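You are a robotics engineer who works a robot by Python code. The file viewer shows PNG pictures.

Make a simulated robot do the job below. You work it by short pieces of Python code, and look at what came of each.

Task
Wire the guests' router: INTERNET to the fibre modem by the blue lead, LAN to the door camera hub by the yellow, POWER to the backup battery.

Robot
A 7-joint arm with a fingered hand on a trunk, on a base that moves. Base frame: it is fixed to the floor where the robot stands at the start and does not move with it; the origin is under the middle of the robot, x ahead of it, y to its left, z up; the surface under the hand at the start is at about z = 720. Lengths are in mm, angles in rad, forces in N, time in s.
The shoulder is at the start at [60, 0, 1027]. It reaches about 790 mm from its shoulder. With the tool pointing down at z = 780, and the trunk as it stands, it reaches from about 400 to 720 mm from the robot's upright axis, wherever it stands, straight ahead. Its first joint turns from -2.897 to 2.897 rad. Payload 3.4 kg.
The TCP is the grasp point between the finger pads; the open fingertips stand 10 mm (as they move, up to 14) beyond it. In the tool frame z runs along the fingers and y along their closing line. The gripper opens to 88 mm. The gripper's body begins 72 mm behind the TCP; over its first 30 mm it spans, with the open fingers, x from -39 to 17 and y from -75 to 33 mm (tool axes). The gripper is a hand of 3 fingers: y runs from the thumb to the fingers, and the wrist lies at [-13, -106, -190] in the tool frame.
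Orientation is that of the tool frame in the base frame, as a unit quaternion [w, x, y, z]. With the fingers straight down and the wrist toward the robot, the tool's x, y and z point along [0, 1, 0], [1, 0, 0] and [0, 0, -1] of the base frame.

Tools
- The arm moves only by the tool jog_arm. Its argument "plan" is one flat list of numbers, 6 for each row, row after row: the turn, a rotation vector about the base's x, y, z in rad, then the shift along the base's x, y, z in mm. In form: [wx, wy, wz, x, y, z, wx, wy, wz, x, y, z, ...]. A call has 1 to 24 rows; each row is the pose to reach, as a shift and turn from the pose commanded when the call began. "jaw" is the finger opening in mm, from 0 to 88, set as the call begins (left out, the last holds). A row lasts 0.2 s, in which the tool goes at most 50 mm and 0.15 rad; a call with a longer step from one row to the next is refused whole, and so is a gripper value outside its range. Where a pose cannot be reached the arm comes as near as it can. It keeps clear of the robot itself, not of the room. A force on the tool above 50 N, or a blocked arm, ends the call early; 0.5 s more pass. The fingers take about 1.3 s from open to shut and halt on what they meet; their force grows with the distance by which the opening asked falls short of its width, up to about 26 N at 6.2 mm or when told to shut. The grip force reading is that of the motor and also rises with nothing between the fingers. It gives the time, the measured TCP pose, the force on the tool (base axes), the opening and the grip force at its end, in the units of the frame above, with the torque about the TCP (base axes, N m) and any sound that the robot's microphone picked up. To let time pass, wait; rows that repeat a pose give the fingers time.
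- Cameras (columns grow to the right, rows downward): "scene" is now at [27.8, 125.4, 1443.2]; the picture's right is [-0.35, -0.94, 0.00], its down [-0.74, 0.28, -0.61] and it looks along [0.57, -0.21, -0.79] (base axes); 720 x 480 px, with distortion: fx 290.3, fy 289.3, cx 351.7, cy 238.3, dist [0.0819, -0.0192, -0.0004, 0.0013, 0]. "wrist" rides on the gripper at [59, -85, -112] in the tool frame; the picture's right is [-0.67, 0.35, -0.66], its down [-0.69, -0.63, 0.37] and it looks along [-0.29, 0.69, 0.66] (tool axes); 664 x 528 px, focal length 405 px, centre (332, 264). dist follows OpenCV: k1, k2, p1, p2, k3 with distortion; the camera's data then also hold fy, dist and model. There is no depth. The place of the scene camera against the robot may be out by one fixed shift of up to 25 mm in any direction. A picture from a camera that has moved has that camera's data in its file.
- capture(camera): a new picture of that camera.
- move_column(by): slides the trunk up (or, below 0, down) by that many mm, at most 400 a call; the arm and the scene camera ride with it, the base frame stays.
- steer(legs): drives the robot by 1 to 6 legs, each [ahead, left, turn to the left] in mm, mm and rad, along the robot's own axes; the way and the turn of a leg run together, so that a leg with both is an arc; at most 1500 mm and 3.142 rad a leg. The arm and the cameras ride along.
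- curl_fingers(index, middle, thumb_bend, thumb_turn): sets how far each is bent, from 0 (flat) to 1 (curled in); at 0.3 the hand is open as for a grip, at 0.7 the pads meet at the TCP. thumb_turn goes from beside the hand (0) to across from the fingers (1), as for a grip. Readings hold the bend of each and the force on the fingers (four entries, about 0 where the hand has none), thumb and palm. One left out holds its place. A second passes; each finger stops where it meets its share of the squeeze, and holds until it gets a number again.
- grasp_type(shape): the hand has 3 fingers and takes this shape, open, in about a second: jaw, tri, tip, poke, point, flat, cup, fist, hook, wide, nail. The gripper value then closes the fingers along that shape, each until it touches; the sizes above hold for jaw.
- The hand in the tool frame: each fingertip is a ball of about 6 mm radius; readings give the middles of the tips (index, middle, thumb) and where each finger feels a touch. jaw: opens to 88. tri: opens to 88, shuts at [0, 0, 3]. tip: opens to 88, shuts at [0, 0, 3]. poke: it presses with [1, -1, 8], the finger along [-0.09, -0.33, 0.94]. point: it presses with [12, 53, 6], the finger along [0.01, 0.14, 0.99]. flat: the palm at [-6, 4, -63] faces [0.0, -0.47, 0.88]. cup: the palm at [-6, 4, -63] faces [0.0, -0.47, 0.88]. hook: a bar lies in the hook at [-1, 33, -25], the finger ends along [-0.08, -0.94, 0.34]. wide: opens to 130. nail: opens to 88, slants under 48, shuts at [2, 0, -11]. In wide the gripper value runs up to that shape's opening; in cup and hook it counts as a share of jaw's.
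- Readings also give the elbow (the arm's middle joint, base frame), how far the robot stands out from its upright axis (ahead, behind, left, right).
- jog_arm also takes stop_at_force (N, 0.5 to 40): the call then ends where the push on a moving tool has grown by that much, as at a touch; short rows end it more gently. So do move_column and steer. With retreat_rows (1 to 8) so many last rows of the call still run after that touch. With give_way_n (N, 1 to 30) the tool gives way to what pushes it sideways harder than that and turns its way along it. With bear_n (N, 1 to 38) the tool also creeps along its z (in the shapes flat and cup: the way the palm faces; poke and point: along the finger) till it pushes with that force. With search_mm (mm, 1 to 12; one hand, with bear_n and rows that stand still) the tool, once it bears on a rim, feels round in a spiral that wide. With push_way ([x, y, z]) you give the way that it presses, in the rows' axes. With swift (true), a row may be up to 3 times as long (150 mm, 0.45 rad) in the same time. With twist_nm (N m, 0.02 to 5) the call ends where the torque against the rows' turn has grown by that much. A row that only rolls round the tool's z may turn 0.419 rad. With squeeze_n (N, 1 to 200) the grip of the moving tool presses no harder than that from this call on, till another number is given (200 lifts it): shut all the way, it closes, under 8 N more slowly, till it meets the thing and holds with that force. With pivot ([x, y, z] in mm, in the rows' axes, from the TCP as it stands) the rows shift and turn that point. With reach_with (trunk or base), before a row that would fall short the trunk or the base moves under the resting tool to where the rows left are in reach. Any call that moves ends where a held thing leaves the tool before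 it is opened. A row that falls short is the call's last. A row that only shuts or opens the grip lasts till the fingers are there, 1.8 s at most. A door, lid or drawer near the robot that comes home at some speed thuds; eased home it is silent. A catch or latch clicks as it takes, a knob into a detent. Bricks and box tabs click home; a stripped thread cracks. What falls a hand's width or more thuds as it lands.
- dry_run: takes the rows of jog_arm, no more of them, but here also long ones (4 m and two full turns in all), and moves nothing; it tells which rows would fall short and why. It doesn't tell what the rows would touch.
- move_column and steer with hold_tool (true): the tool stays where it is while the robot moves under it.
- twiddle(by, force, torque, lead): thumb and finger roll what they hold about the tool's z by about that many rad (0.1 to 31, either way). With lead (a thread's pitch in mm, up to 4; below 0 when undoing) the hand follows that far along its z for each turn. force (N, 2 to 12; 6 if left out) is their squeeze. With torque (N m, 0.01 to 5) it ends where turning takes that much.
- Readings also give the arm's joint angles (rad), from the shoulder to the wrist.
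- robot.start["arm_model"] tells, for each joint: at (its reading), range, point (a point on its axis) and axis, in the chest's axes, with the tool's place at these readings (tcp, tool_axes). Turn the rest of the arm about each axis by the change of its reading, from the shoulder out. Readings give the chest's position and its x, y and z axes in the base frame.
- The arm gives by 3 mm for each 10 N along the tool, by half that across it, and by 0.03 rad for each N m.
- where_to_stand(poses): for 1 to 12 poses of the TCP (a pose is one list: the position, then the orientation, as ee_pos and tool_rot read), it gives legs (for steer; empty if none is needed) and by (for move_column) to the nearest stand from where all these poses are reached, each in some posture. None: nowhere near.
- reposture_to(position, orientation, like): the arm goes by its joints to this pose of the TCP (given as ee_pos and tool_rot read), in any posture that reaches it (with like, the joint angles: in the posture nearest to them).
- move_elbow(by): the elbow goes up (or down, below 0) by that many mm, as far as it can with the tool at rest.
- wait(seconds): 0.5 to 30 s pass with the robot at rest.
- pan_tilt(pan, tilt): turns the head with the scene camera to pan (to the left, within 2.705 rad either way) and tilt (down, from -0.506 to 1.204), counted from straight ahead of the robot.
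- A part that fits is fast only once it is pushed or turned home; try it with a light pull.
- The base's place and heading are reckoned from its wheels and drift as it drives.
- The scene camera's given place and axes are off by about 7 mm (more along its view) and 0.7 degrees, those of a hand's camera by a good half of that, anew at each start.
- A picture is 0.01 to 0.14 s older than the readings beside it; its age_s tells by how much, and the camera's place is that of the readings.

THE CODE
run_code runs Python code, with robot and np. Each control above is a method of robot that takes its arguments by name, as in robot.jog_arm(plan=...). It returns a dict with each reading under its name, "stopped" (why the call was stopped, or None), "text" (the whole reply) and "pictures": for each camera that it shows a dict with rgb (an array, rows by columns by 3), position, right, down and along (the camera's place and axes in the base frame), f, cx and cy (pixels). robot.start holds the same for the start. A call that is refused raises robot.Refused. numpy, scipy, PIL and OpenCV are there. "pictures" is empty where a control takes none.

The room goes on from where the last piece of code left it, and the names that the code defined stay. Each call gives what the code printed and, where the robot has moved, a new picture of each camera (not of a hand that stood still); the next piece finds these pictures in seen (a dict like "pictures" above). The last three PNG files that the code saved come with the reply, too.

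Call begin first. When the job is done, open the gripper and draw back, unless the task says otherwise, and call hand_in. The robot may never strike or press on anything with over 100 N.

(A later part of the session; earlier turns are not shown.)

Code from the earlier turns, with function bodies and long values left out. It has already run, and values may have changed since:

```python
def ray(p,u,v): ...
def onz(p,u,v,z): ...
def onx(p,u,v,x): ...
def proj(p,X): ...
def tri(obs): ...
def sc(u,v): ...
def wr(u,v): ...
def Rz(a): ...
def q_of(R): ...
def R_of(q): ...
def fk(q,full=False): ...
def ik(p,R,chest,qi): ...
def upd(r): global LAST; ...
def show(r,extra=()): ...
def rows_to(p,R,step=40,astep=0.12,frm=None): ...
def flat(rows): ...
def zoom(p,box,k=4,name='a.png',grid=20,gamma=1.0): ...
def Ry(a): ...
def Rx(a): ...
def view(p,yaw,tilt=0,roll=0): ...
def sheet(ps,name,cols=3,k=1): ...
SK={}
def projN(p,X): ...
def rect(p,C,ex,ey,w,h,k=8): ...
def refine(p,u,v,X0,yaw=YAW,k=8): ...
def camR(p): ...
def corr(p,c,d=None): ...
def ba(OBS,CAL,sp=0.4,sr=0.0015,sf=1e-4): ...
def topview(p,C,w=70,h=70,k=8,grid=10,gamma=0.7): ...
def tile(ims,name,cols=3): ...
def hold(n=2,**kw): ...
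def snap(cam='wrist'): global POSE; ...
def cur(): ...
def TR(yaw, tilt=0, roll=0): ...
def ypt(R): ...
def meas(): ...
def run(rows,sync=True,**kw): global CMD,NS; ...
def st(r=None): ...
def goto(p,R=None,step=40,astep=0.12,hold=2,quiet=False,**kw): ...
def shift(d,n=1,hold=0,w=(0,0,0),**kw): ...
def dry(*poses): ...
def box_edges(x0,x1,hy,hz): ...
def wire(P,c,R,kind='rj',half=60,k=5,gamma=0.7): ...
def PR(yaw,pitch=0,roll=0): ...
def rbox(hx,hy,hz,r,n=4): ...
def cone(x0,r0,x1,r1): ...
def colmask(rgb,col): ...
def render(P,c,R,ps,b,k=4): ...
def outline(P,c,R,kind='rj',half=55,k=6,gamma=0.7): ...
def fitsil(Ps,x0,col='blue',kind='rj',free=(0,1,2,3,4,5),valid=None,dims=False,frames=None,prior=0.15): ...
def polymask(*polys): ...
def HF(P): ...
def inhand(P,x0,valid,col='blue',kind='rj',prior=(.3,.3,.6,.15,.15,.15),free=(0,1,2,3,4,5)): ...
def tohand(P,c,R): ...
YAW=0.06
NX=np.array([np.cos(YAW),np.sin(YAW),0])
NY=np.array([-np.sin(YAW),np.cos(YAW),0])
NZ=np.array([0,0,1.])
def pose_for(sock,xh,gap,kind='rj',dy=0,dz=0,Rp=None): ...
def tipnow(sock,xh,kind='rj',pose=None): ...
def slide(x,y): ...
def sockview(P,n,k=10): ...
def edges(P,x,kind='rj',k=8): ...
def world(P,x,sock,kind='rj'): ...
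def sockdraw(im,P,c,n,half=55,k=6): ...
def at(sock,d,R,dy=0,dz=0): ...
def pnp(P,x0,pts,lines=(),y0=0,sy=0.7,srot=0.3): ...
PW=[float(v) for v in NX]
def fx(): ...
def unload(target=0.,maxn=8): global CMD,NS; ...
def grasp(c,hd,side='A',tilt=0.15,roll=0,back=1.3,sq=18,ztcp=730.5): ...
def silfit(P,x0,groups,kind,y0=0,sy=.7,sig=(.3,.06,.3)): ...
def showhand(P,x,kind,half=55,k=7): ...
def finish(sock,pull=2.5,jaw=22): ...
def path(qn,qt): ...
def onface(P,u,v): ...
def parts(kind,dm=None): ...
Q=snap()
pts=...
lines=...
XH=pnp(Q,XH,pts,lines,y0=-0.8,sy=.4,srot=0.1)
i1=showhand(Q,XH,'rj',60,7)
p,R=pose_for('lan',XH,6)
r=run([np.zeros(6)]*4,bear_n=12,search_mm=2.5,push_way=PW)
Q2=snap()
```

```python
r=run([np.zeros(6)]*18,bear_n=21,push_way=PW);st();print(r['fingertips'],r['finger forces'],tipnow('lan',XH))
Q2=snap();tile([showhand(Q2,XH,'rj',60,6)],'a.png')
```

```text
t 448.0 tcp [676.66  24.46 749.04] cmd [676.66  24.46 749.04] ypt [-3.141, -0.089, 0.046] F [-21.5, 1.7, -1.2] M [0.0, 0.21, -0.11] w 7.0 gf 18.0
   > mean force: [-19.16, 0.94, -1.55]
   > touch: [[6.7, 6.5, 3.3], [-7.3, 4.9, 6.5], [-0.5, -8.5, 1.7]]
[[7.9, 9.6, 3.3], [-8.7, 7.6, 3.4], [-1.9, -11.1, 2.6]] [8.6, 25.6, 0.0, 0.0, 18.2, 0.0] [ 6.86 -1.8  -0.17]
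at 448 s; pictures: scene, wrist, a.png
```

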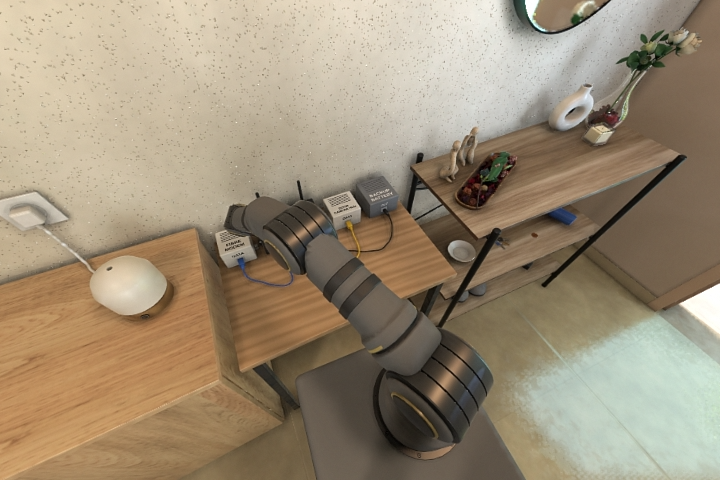

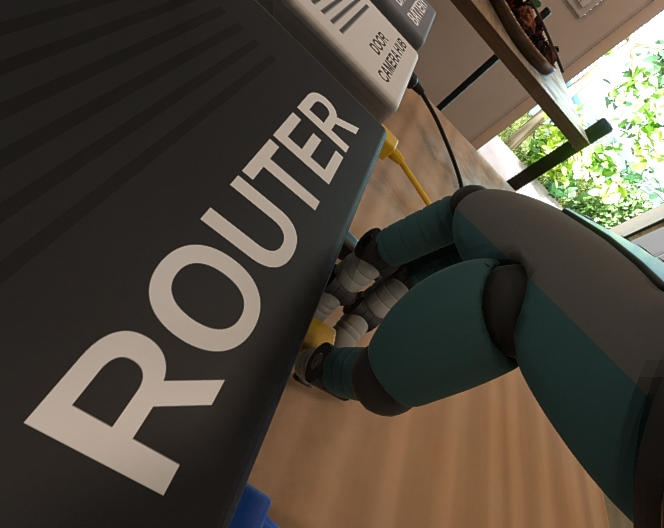

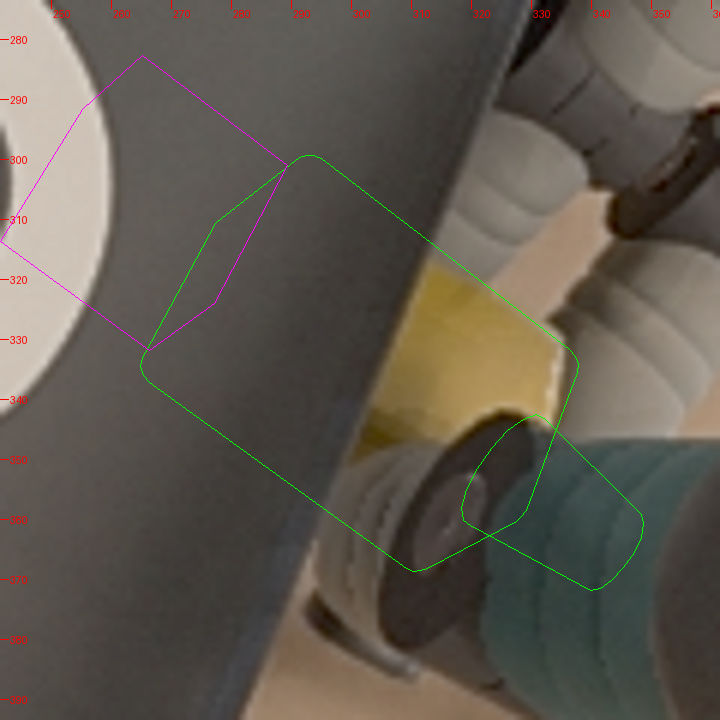

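```python
unload(-1.0)
r=hold(3,jaw=24);st();Q4=snap()
r=shift(-NX*4,n=1)
r=shift(-NX*20+[0,0,42],n=5,hold=2)
Q5=snap()
r=goto([640,20,795],TR(-2.5,-0.1),step=10);Q6=snap();print(r['joint angles'])
c=SK['lan']-17*NX
tile([outline(P,c,Rz(YAW),'rj',55,6) for P in (Q4,Q5,Q6)],'a.png')
```

```text
F [-21.39   0.7   -1.31] tcp [676.65  24.46 749.04] 
   F [-10.32   2.43  -0.4 ] tcp [677.35  24.63 749.48] 
   F [-2.2   2.15 -2.37] tcp [675.92  23.47 749.05] 
   F [-0.24  3.19 -1.31] tcp [676.21  23.32 748.95] 
t 453.2 tcp [675.69  22.67 750.11] cmd [676.33  21.73 749.6 ] ypt [-3.136, -0.104, 0.044] F [-0.6, 0.6, 0.1] M [0.01, 0.02, 0.0] w 23.3 gf 0.1
   > mean force: [0.01, 1.34, -0.29]
t 453.8 tcp [671.95  22.72 749.86] cmd [672.34  21.49 749.6 ] ypt [-3.135, -0.104, 0.046] F [0.1, 0.2, -0.4] M [0.0, -0.01, 0.0] w 23.6 gf 0.1
t 455.3 tcp [651.67  21.18 791.37] cmd [652.02  20.74 791.49] ypt [-3.135, -0.104, 0.046] F [0.8, -0.8, 0.0] M [-0.01, 0.01, 0.03] w 23.6 gf 0.0
   > mean force: [-0.5, -0.08, 0.34]
t 457.0 tcp [638.44  20.47 795.69] cmd [639.48  20.16 795.23] ypt [-2.5, -0.102, 0.004] F [-0.6, 0.7, -0.1] M [-0.01, -0.03, 0.02] w 23.6 gf 0.1
   > mean force: [-0.05, 0.36, 0.18]
[-0.469, 0.663, -0.068, 1.84, 2.103, -0.674, -0.901]
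at 457 s; pictures: scene, wrist, a.png
```

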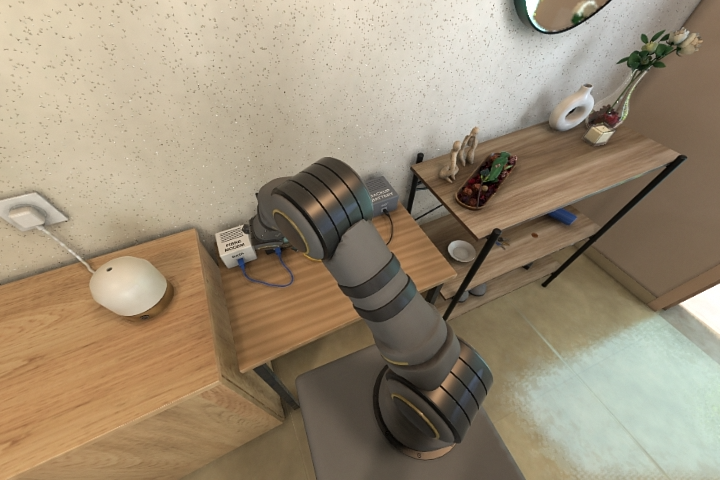

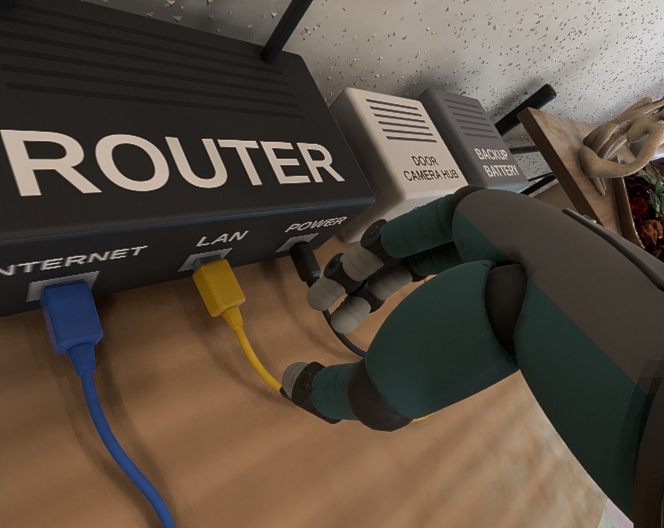

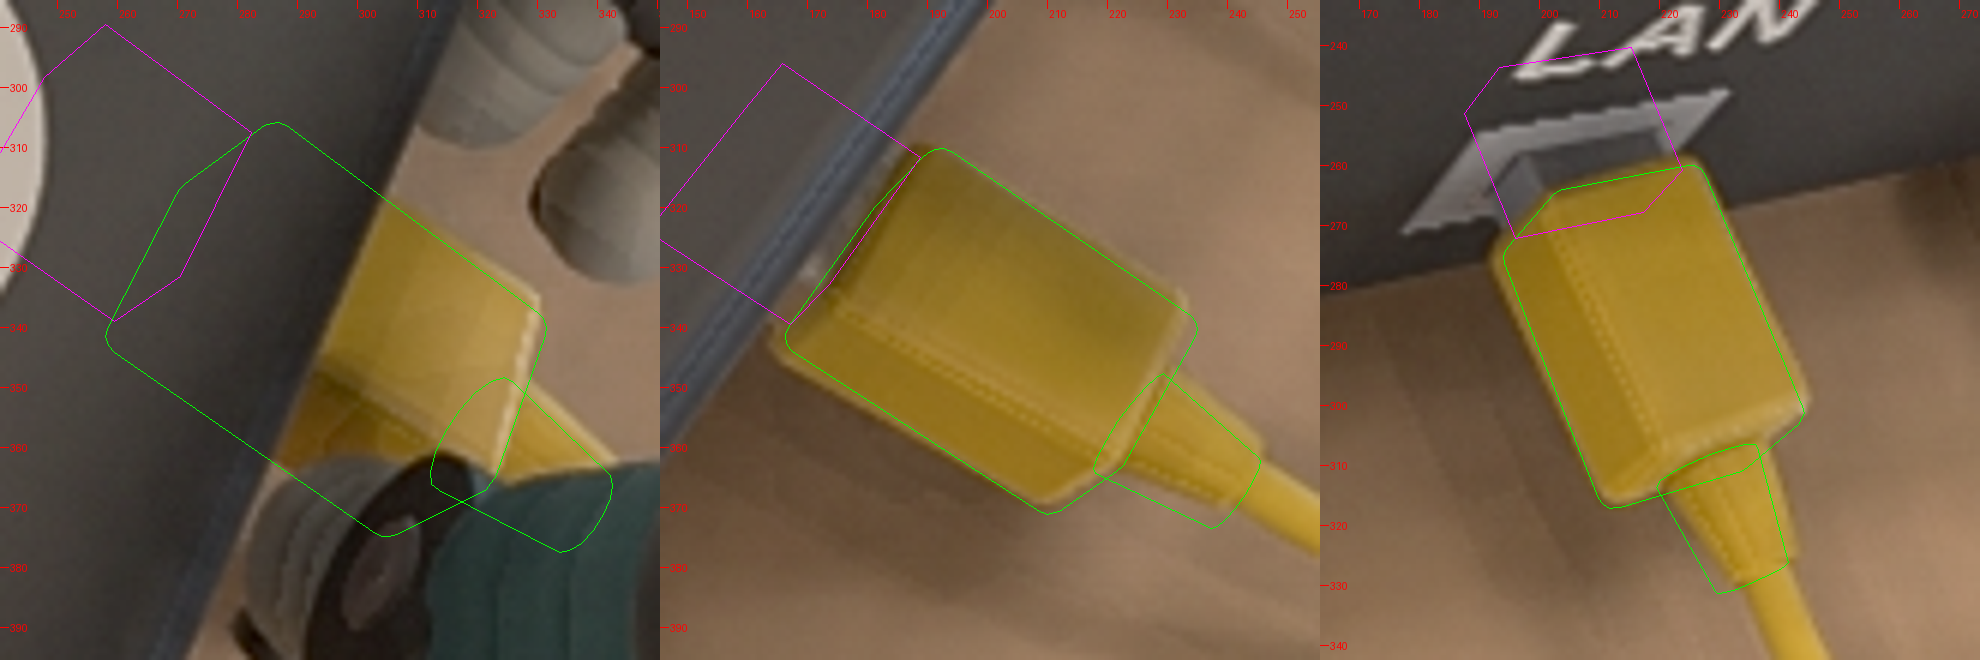

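```python
r=upd(robot.grasp_type(shape='tip'));r=hold(2,jaw=22)
R=TR(YAW-np.pi,-0.2)
r=goto(at('lan',-36,R,0,30),R,step=10,quiet=True)
r=goto(at('lan',-36,R,0,0.5),R,step=4,stop_at_force=3)
Q=snap()
r=hold(3,jaw=6,squeeze_n=20);st();print(r['fingertips'],r['finger forces'])
Q2=snap()
r=shift(NX*9,n=12,stop_at_force=7);print(r['fingertips'],r['finger forces'])
Q3=snap()
tile([zoom(q,(240,280,370,410),5,None,10,.7) for q in (Q,Q2,Q3)],'a.png')
```

```text
t 464.0 tcp [662.64  24.34 747.47] cmd [662.88  24.52 747.24] ypt [-3.081, -0.2, -0.001] F [-0.4, 0.9, 0.2] M [0.02, -0.03, 0.02] w 20.2 gf 0.1
   > mean force: [-0.57, 0.52, -0.12]
t 465.7 tcp [662.53  24.02 747.79] cmd [662.88  24.52 747.24] ypt [-3.081, -0.199, -0.001] F [-1.4, 0.5, 0.1] M [0.02, 0.0, -0.03] w 7.6 gf 5.0
   > mean force: [-0.71, -0.3, 0.31]
   > touch: [[2.4, 1.8, 4.1], -, [0.9, -3.7, 4.1]]
[[0.8, 5.5, 1.8], [-8.4, -3.0, -45.0], [0.0, -8.0, 2.6]] [3.3, 0.0, 0.0, 0.0, 2.9, 0.0]
t 468.4 tcp [667.13  24.38 747.73] cmd [667.13  24.38 747.73] ypt [-3.083, -0.198, 0.0] F [-3.4, -0.2, 1.4] M [0.03, 0.0, -0.02] w 8.0 gf 1.0
   > touch: [[3.4, 4.9, 3.8], -, [2.4, -7.3, 3.7]]
   > stopped in row 11: the force on the tool changed by as much as was asked; the commanded pose now lies on the row's line, as far along as the tool got
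[[1.4, 7.1, 3.2], [-6.9, -3.2, -41.8], [-1.0, -8.8, 2.4]] [3.8, 0.1, 0.0, 0.0, 1.1, 0.1]
at 468 s; pictures: scene, wrist, a.png
```

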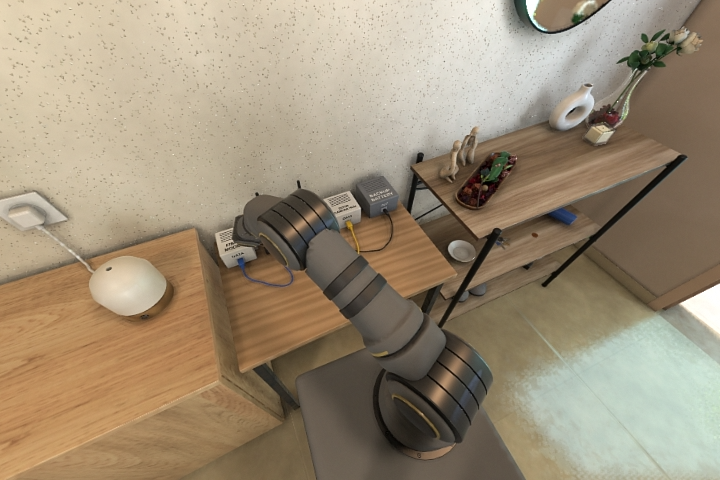

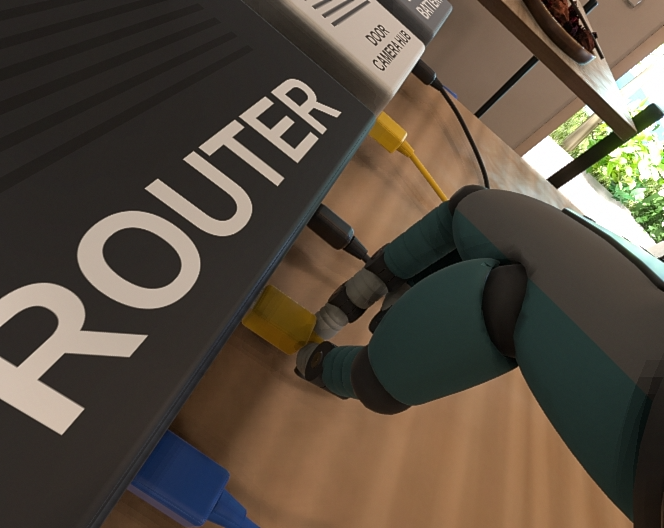

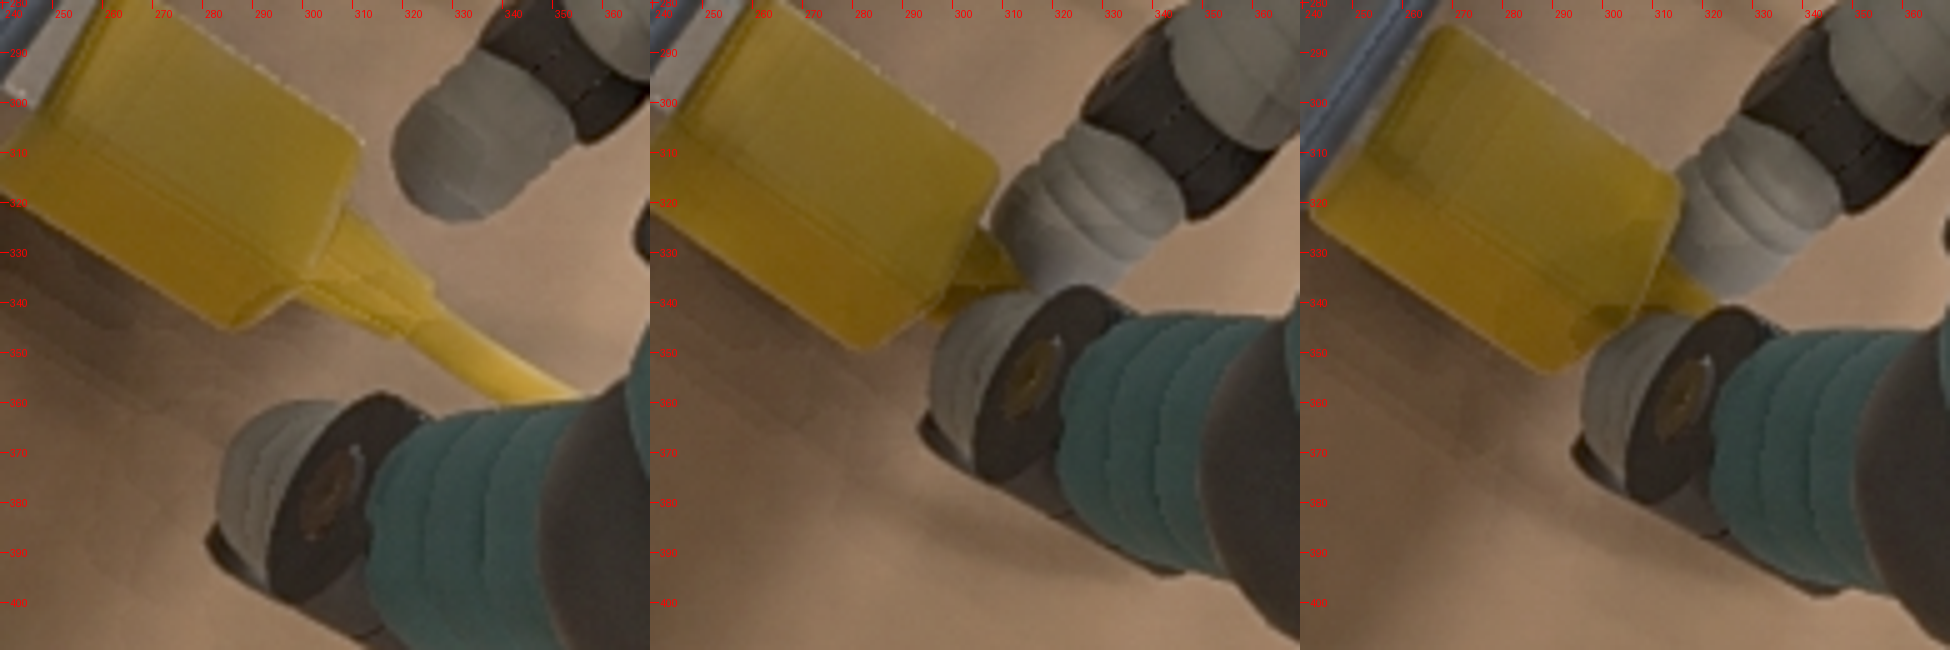

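```python
r=run([np.zeros(6)]*16,bear_n=21,push_way=PW);st();print(r['fingertips'],r['finger forces'])
Q2=snap();tile([zoom(Q2,(240,280,370,410),5,None,10,.7)],'a.png')
```

```text
t 471.9 tcp [682.55  24.71 750.66] cmd [682.55  24.71 750.66] ypt [-3.081, -0.194, 0.001] F [-14.8, -0.5, 4.0] M [0.07, 0.09, 0.12] w 3.6 gf 0.1
   > mean force: [-11.94, -0.89, 2.83]
   > touch: [[0.6, 5.7, 3.6], -, [-8.6, -10.2, 2.3]]
   > heard: snap
[[0.6, 8.0, 4.0], [-6.9, -3.2, -41.8], [-12.6, -11.3, 1.5]] [1.3, 0.1, 0.0, 0.0, 15.2, 0.1]
at 472 s; pictures: scene, wrist, a.png
```

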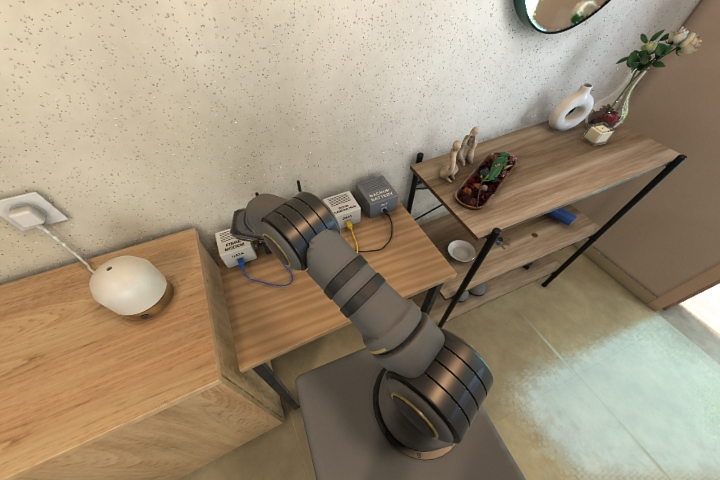

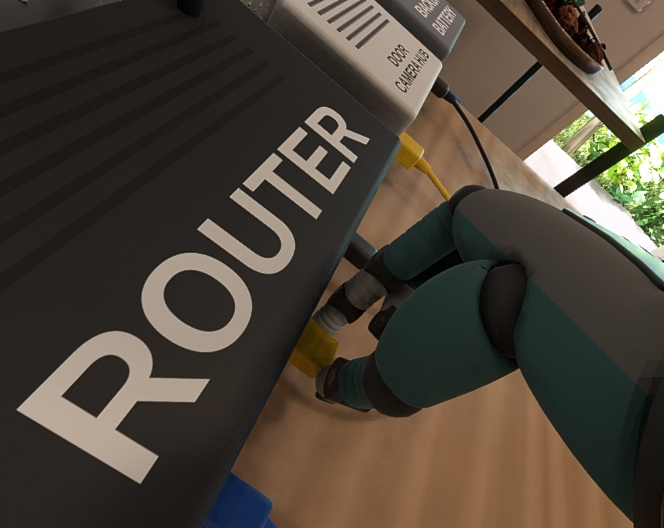

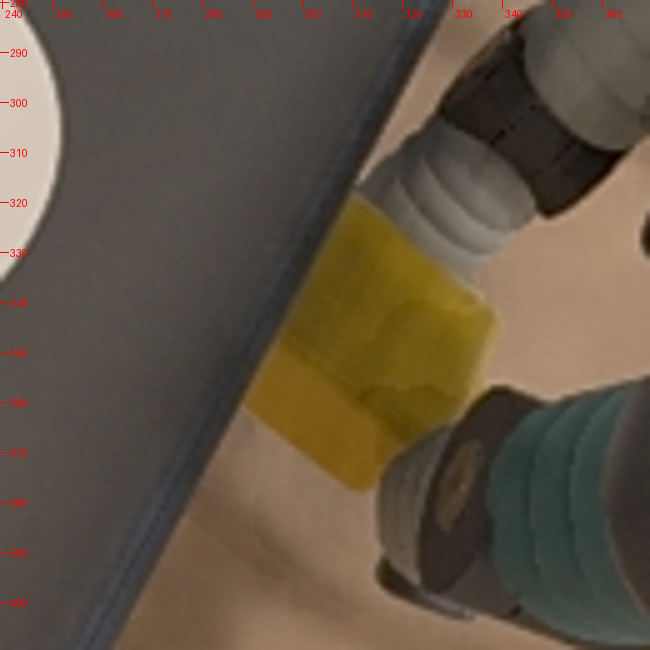

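```python
unload(-1.0)
r=hold(3,jaw=24);CMD=list(meas());NS=1
R=TR(YAW-np.pi,-0.2)
r=goto(at('lan',-17,R,0,0.5),R,step=3,stop_at_force=4)
r=hold(3,jaw=0,squeeze_n=10);st();print(r['fingertips'])
unload(3.0)
r=shift(NX*1.0,hold=1)
r=hold(3,jaw=26)
r=shift(-NX*4,n=1)
r=shift(-NX*20+[0,0,45],n=5,hold=2)
r=goto([640,20,797],TR(-2.5,-0.1),step=10);Q6=snap();print(r['joint angles'])
tile([outline(Q6,SK[n]-12*NX,Rz(YAW),k,55,6) for n,k in (('inet','rj'),('lan','rj'),('pow','dc'))],'a.png')
```

```text
F [-14.84  -1.36   3.56] tcp [682.65  24.71 750.66] 
   F [-10.4   -0.67   4.99] tcp [682.11  24.7  749.05] 
   F [-7.04 -0.64  3.45] tcp [678.49  24.38 749.41] 
   F [-5.64 -0.52  3.46] tcp [676.28  23.69 749.07] 
   F [-4.2  -0.87  3.02] tcp [674.66  24.19 748.89] 
   F [-3.07 -0.63  1.1 ] tcp [672.76  24.36 748.76] 
   F [-3.46  0.37  1.54] tcp [671.5   24.29 748.52] 
   F [-2.37  0.75  1.55] tcp [671.    24.63 748.99] 
t 483.3 tcp [681.94  26.55 746.8 ] cmd [681.93  26.13 746.99] ypt [-3.083, -0.199, -0.001] F [-0.7, 0.3, -0.5] M [-0.01, 0.01, 0.02] w 24.4 gf 0.0
   > mean force: [0.29, 0.06, -0.02]
t 484.9 tcp [681.89  26.53 746.61] cmd [681.93  26.13 746.99] ypt [-3.083, -0.199, -0.001] F [-0.7, 0.4, -0.6] M [0.03, 0.01, -0.02] w 12.2 gf 10.2
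   > mean force: [-0.11, -0.05, 0.07]
   > touch: [[0.9, 6.8, 2.2], -, [0.3, -7.1, 2.3]]
[[1.6, 9.5, 2.9], [-7.0, -2.3, -45.8], [-0.9, -11.9, 2.1]]
   F [-0.49 -0.15  0.36] tcp [681.89  26.54 746.61] 
   F [1.51 0.14 1.2 ] tcp [680.81  27.05 747.  ] 
   F [ 3.26 -0.08 -0.23] tcp [680.42  27.21 747.19] 
t 488.0 tcp [680.53  27.2  746.99] cmd [679.79  27.31 747.31] ypt [-3.081, -0.199, 0.0] F [1.7, 0.6, 1.1] M [0.01, -0.03, 0.01] w 11.8 gf 10.1
   > touch: [[0.9, 7.1, 3.6], -, [0.3, -8.0, 2.2]]
t 490.3 tcp [676.26  26.87 746.65] cmd [675.8   27.07 747.31] ypt [-3.082, -0.199, 0.002] F [0.7, -0.4, -0.5] M [-0.03, 0.02, 0.0] w 26.1 gf 0.0
t 491.7 tcp [656.03  24.14 792.34] cmd [655.93  25.   792.32] ypt [-3.081, -0.2, -0.0] F [-0.7, -0.3, -0.1] M [0.01, 0.01, -0.01] w 26.1 gf 0.0
   > mean force: [-0.27, -0.74, 0.13]
t 493.2 tcp [639.92  20.41 796.48] cmd [639.97  20.14 796.83] ypt [-2.498, -0.099, 0.003] F [-1.0, 0.6, -0.7] M [0.0, 0.03, -0.02] w 26.1 gf 0.0
   > mean force: [0.2, 0.45, 0.02]
[-0.449, 0.66, -0.044, 1.833, 2.103, -0.689, -0.913]
at 493 s; pictures: scene, wrist, a.png
```

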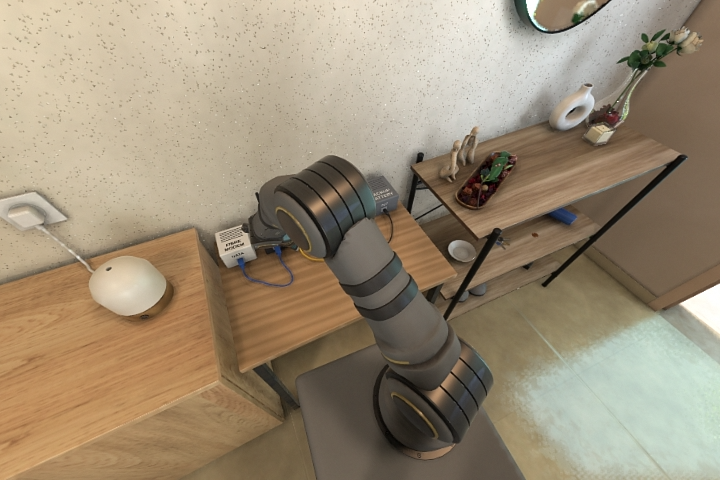

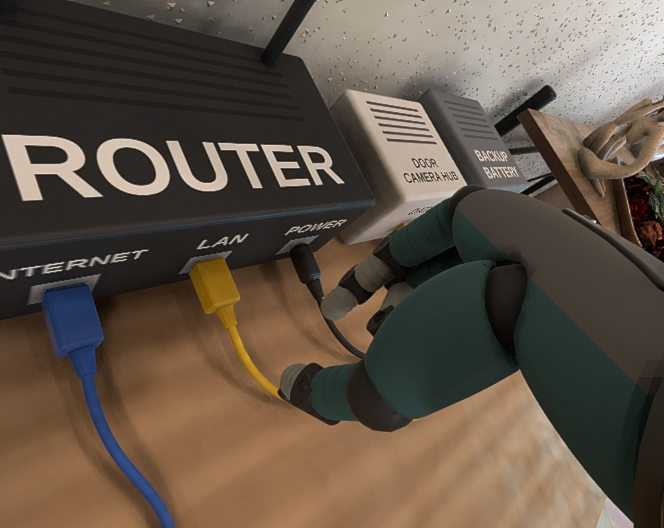

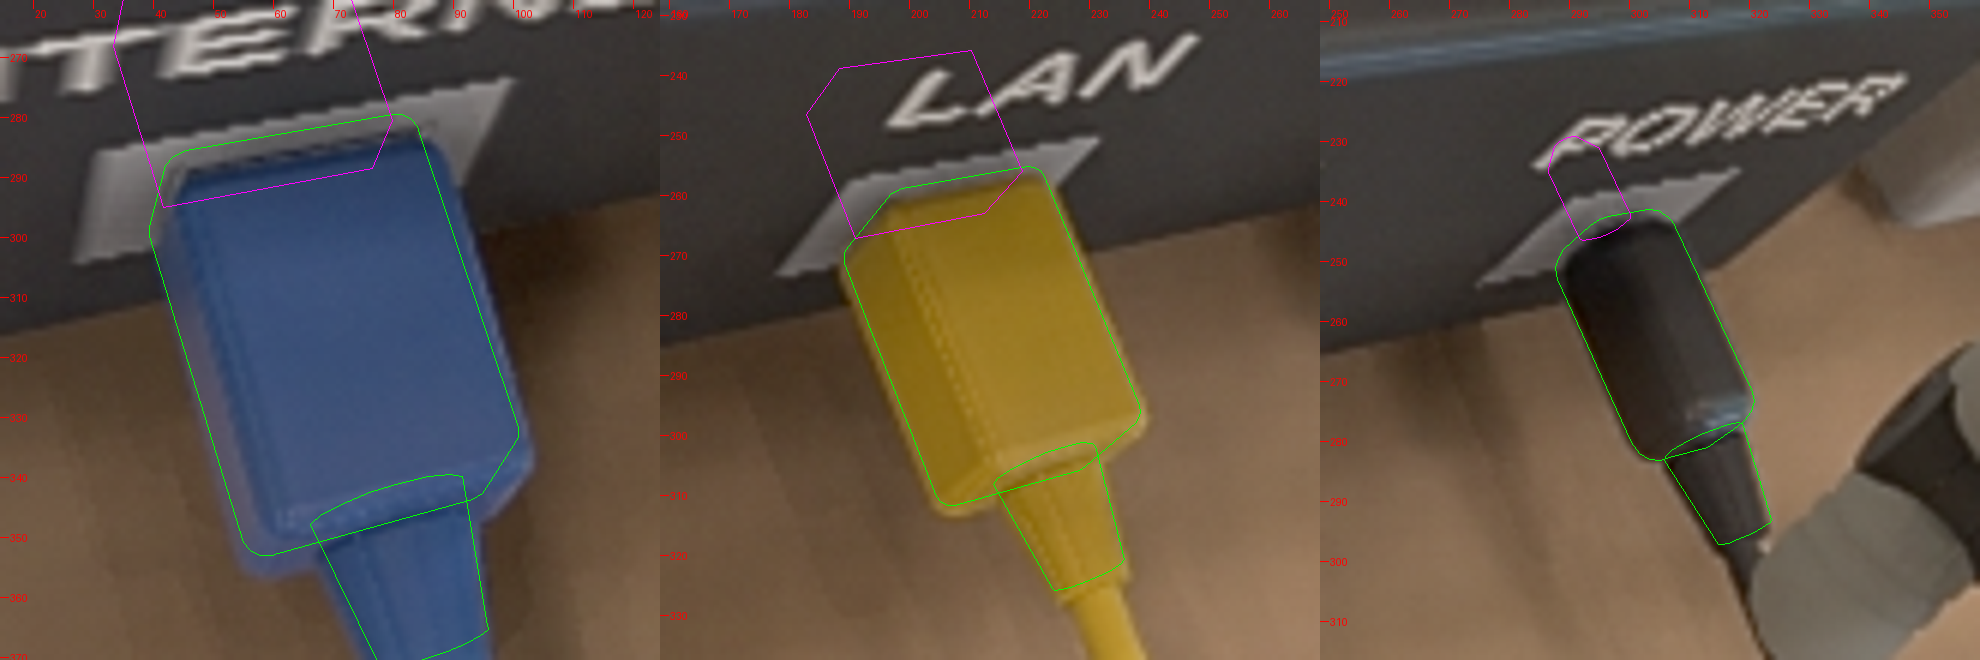

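```python
r=goto([610,30,860],TR(-2.2,-0.05),step=20,quiet=True)
r=upd(robot.grasp_type(shape='jaw'));r=hold(2,jaw=88)
r=goto([590,40,900],TR(-1.8,0.0),step=20);F1=snap();print(r['joint angles'])
r=upd(robot.steer(legs=[[-120,0,0]]));CMD=list(meas());NS=1;st()
r=goto([450,-60,1000],TR(-1.6,0.0),step=25);print(r['joint angles'])
r=upd(robot.wait(seconds=3))
F2=snap();Sx=snap('scene')
zoom(F1,(0,0,664,528),2,'a.png',0);zoom(F2,(0,0,500,420),3,'b.png',0);zoom(Sx,(190,130,440,340),5,'c.png',0)
```

```text
t 497.4 tcp [591.41  40.83 899.44] cmd [590.28  40.17 899.89] ypt [-1.802, -0.001, 0.002] F [0.0, 0.8, 0.3] M [0.03, -0.02, 0.02] w 86.6 gf 0.1
   > mean force: [-0.37, -0.17, 0.07]
[-0.298, 0.169, 0.105, 2.155, 2.154, -0.463, -1.679]
t 498.9 tcp [469.83  40.59 899.96] cmd [469.83  40.59 899.96] ypt [-1.802, -0.002, 0.002] F [0.5, -0.2, 0.0] M [0.02, 0.0, 0.0] w 86.6 gf 0.1
t 500.6 tcp [451.78 -58.72 999.57] cmd [450.89 -59.36 999.78] ypt [-1.601, 0.002, -0.002] F [-0.3, -1.0, 0.9] M [0.01, 0.01, 0.01] w 86.6 gf 0.1
   > mean force: [-0.37, -0.16, 0.73]
[-0.436, -0.202, -0.372, 2.189, 2.883, -0.511, -2.875]
at 504 s; pictures: scene, wrist, a.png, b.png, c.png
```

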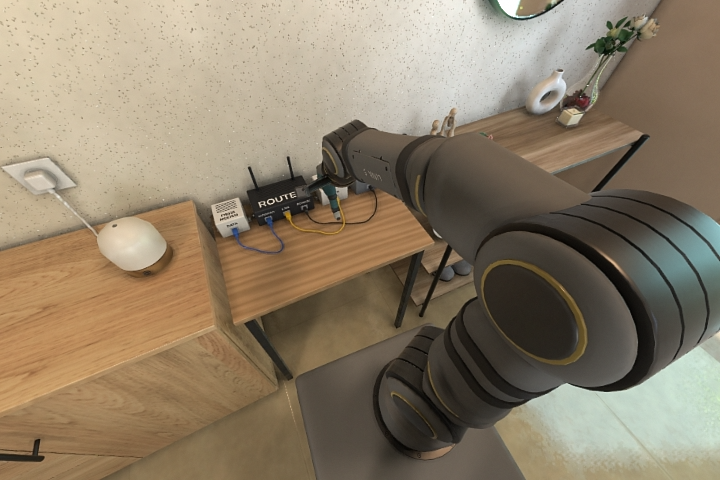

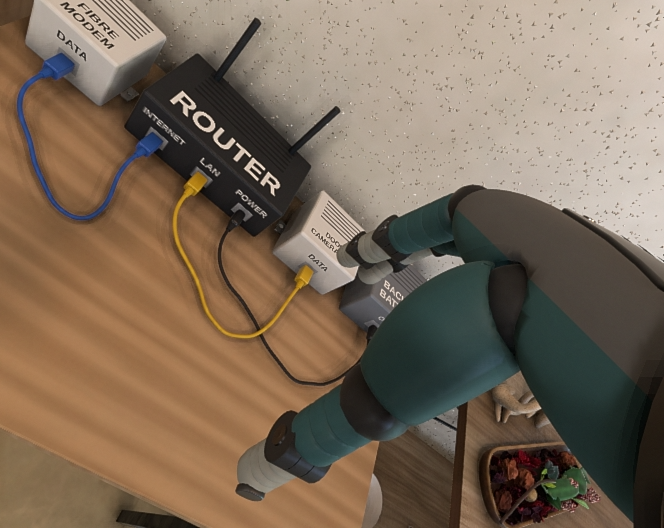

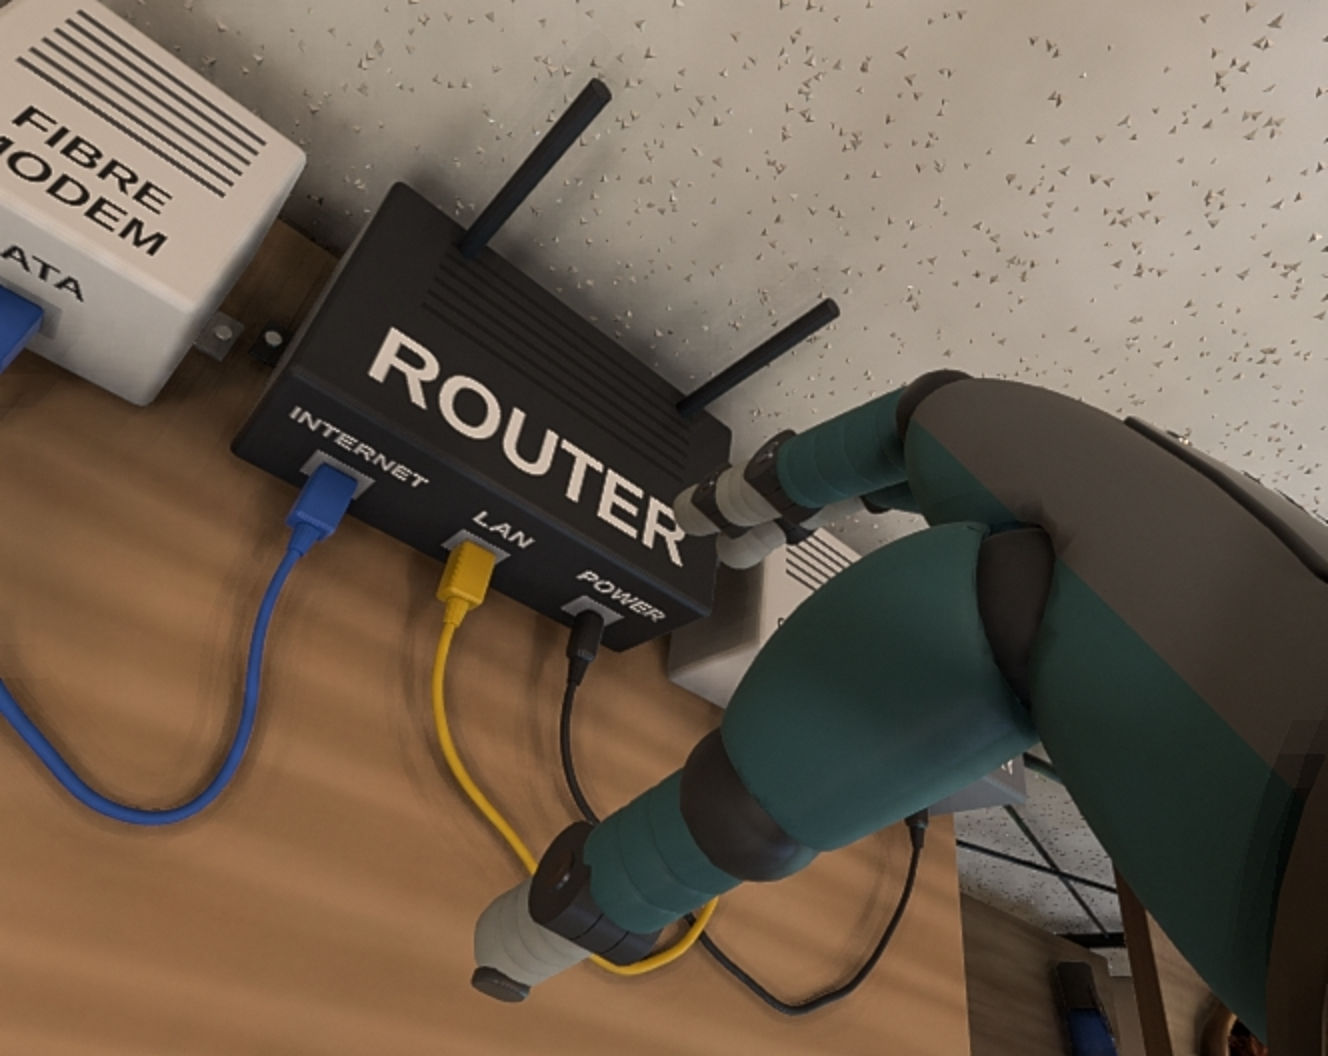

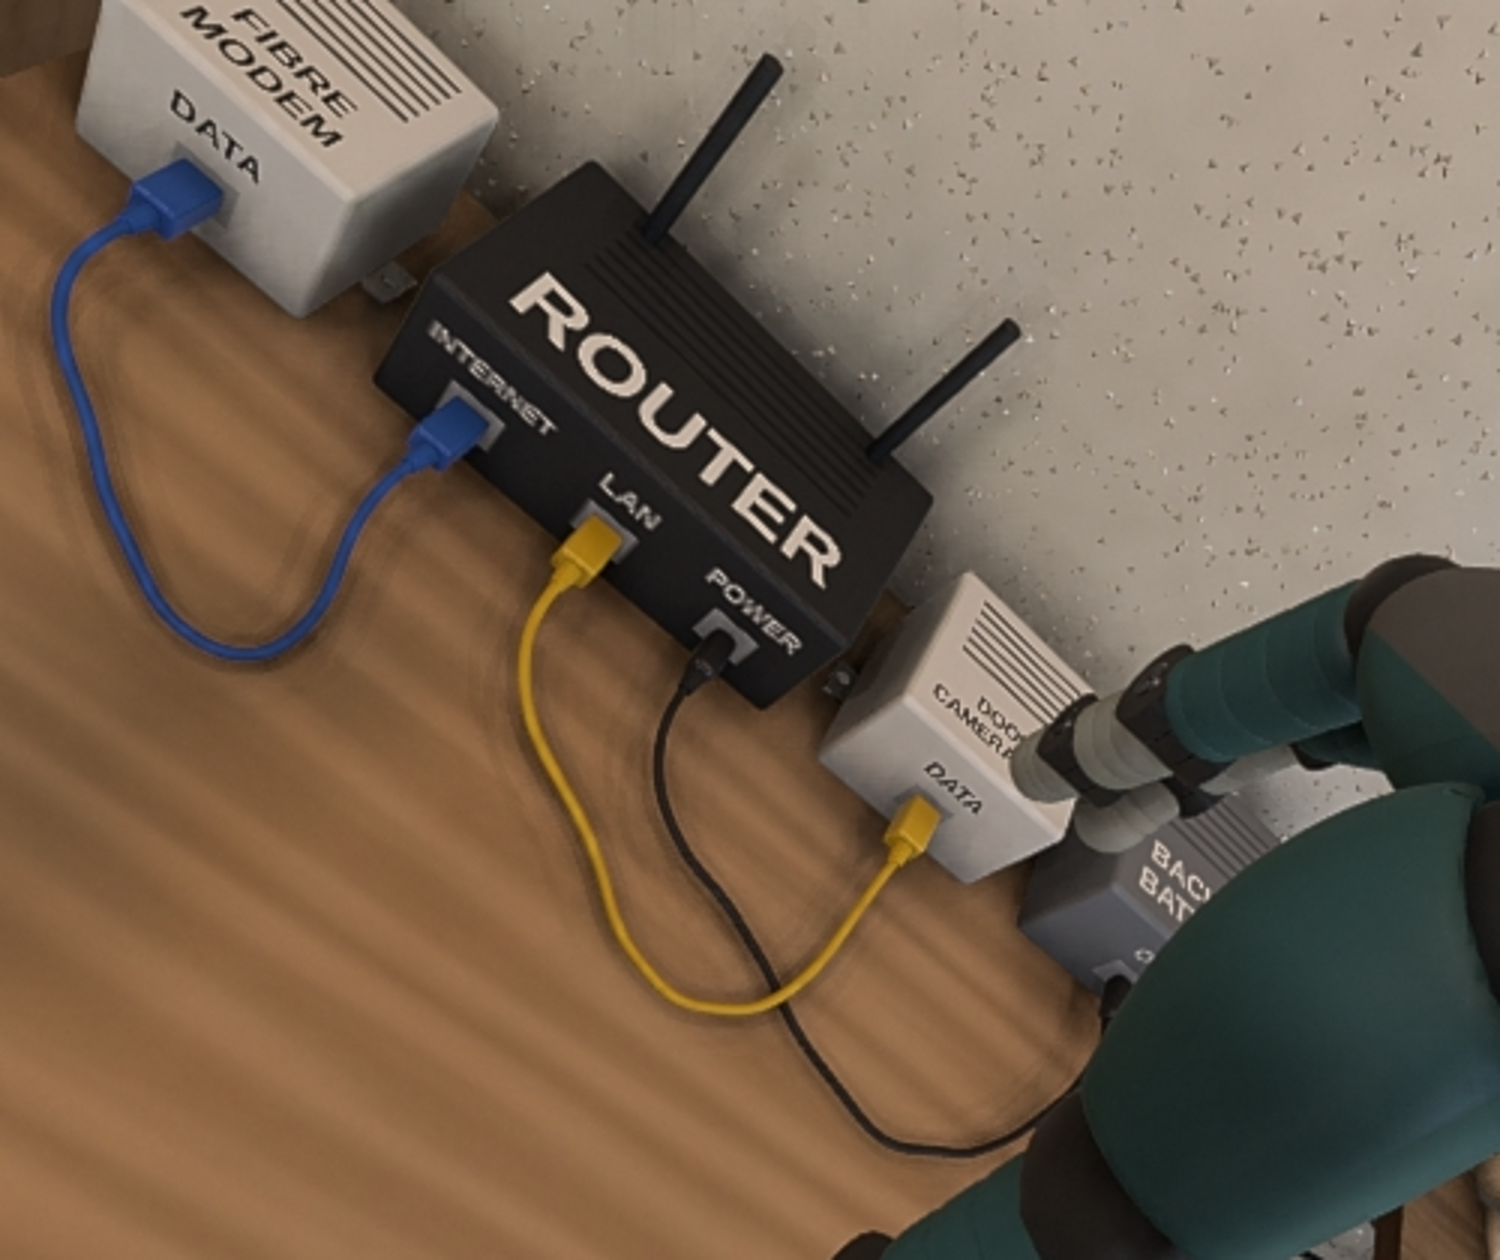

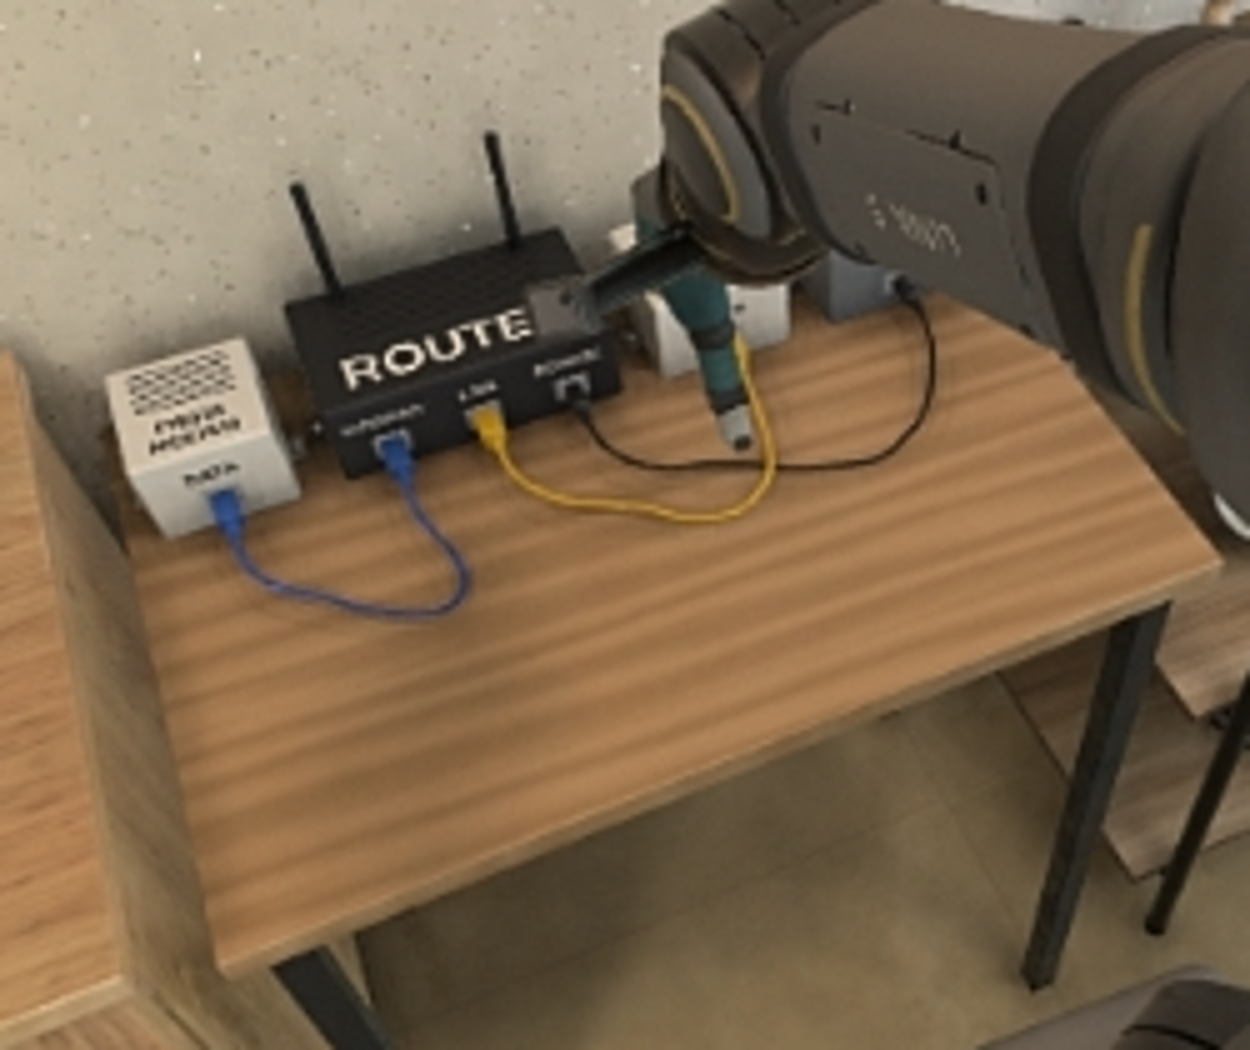

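Request:
hand_in()

```text
Handed in.
```

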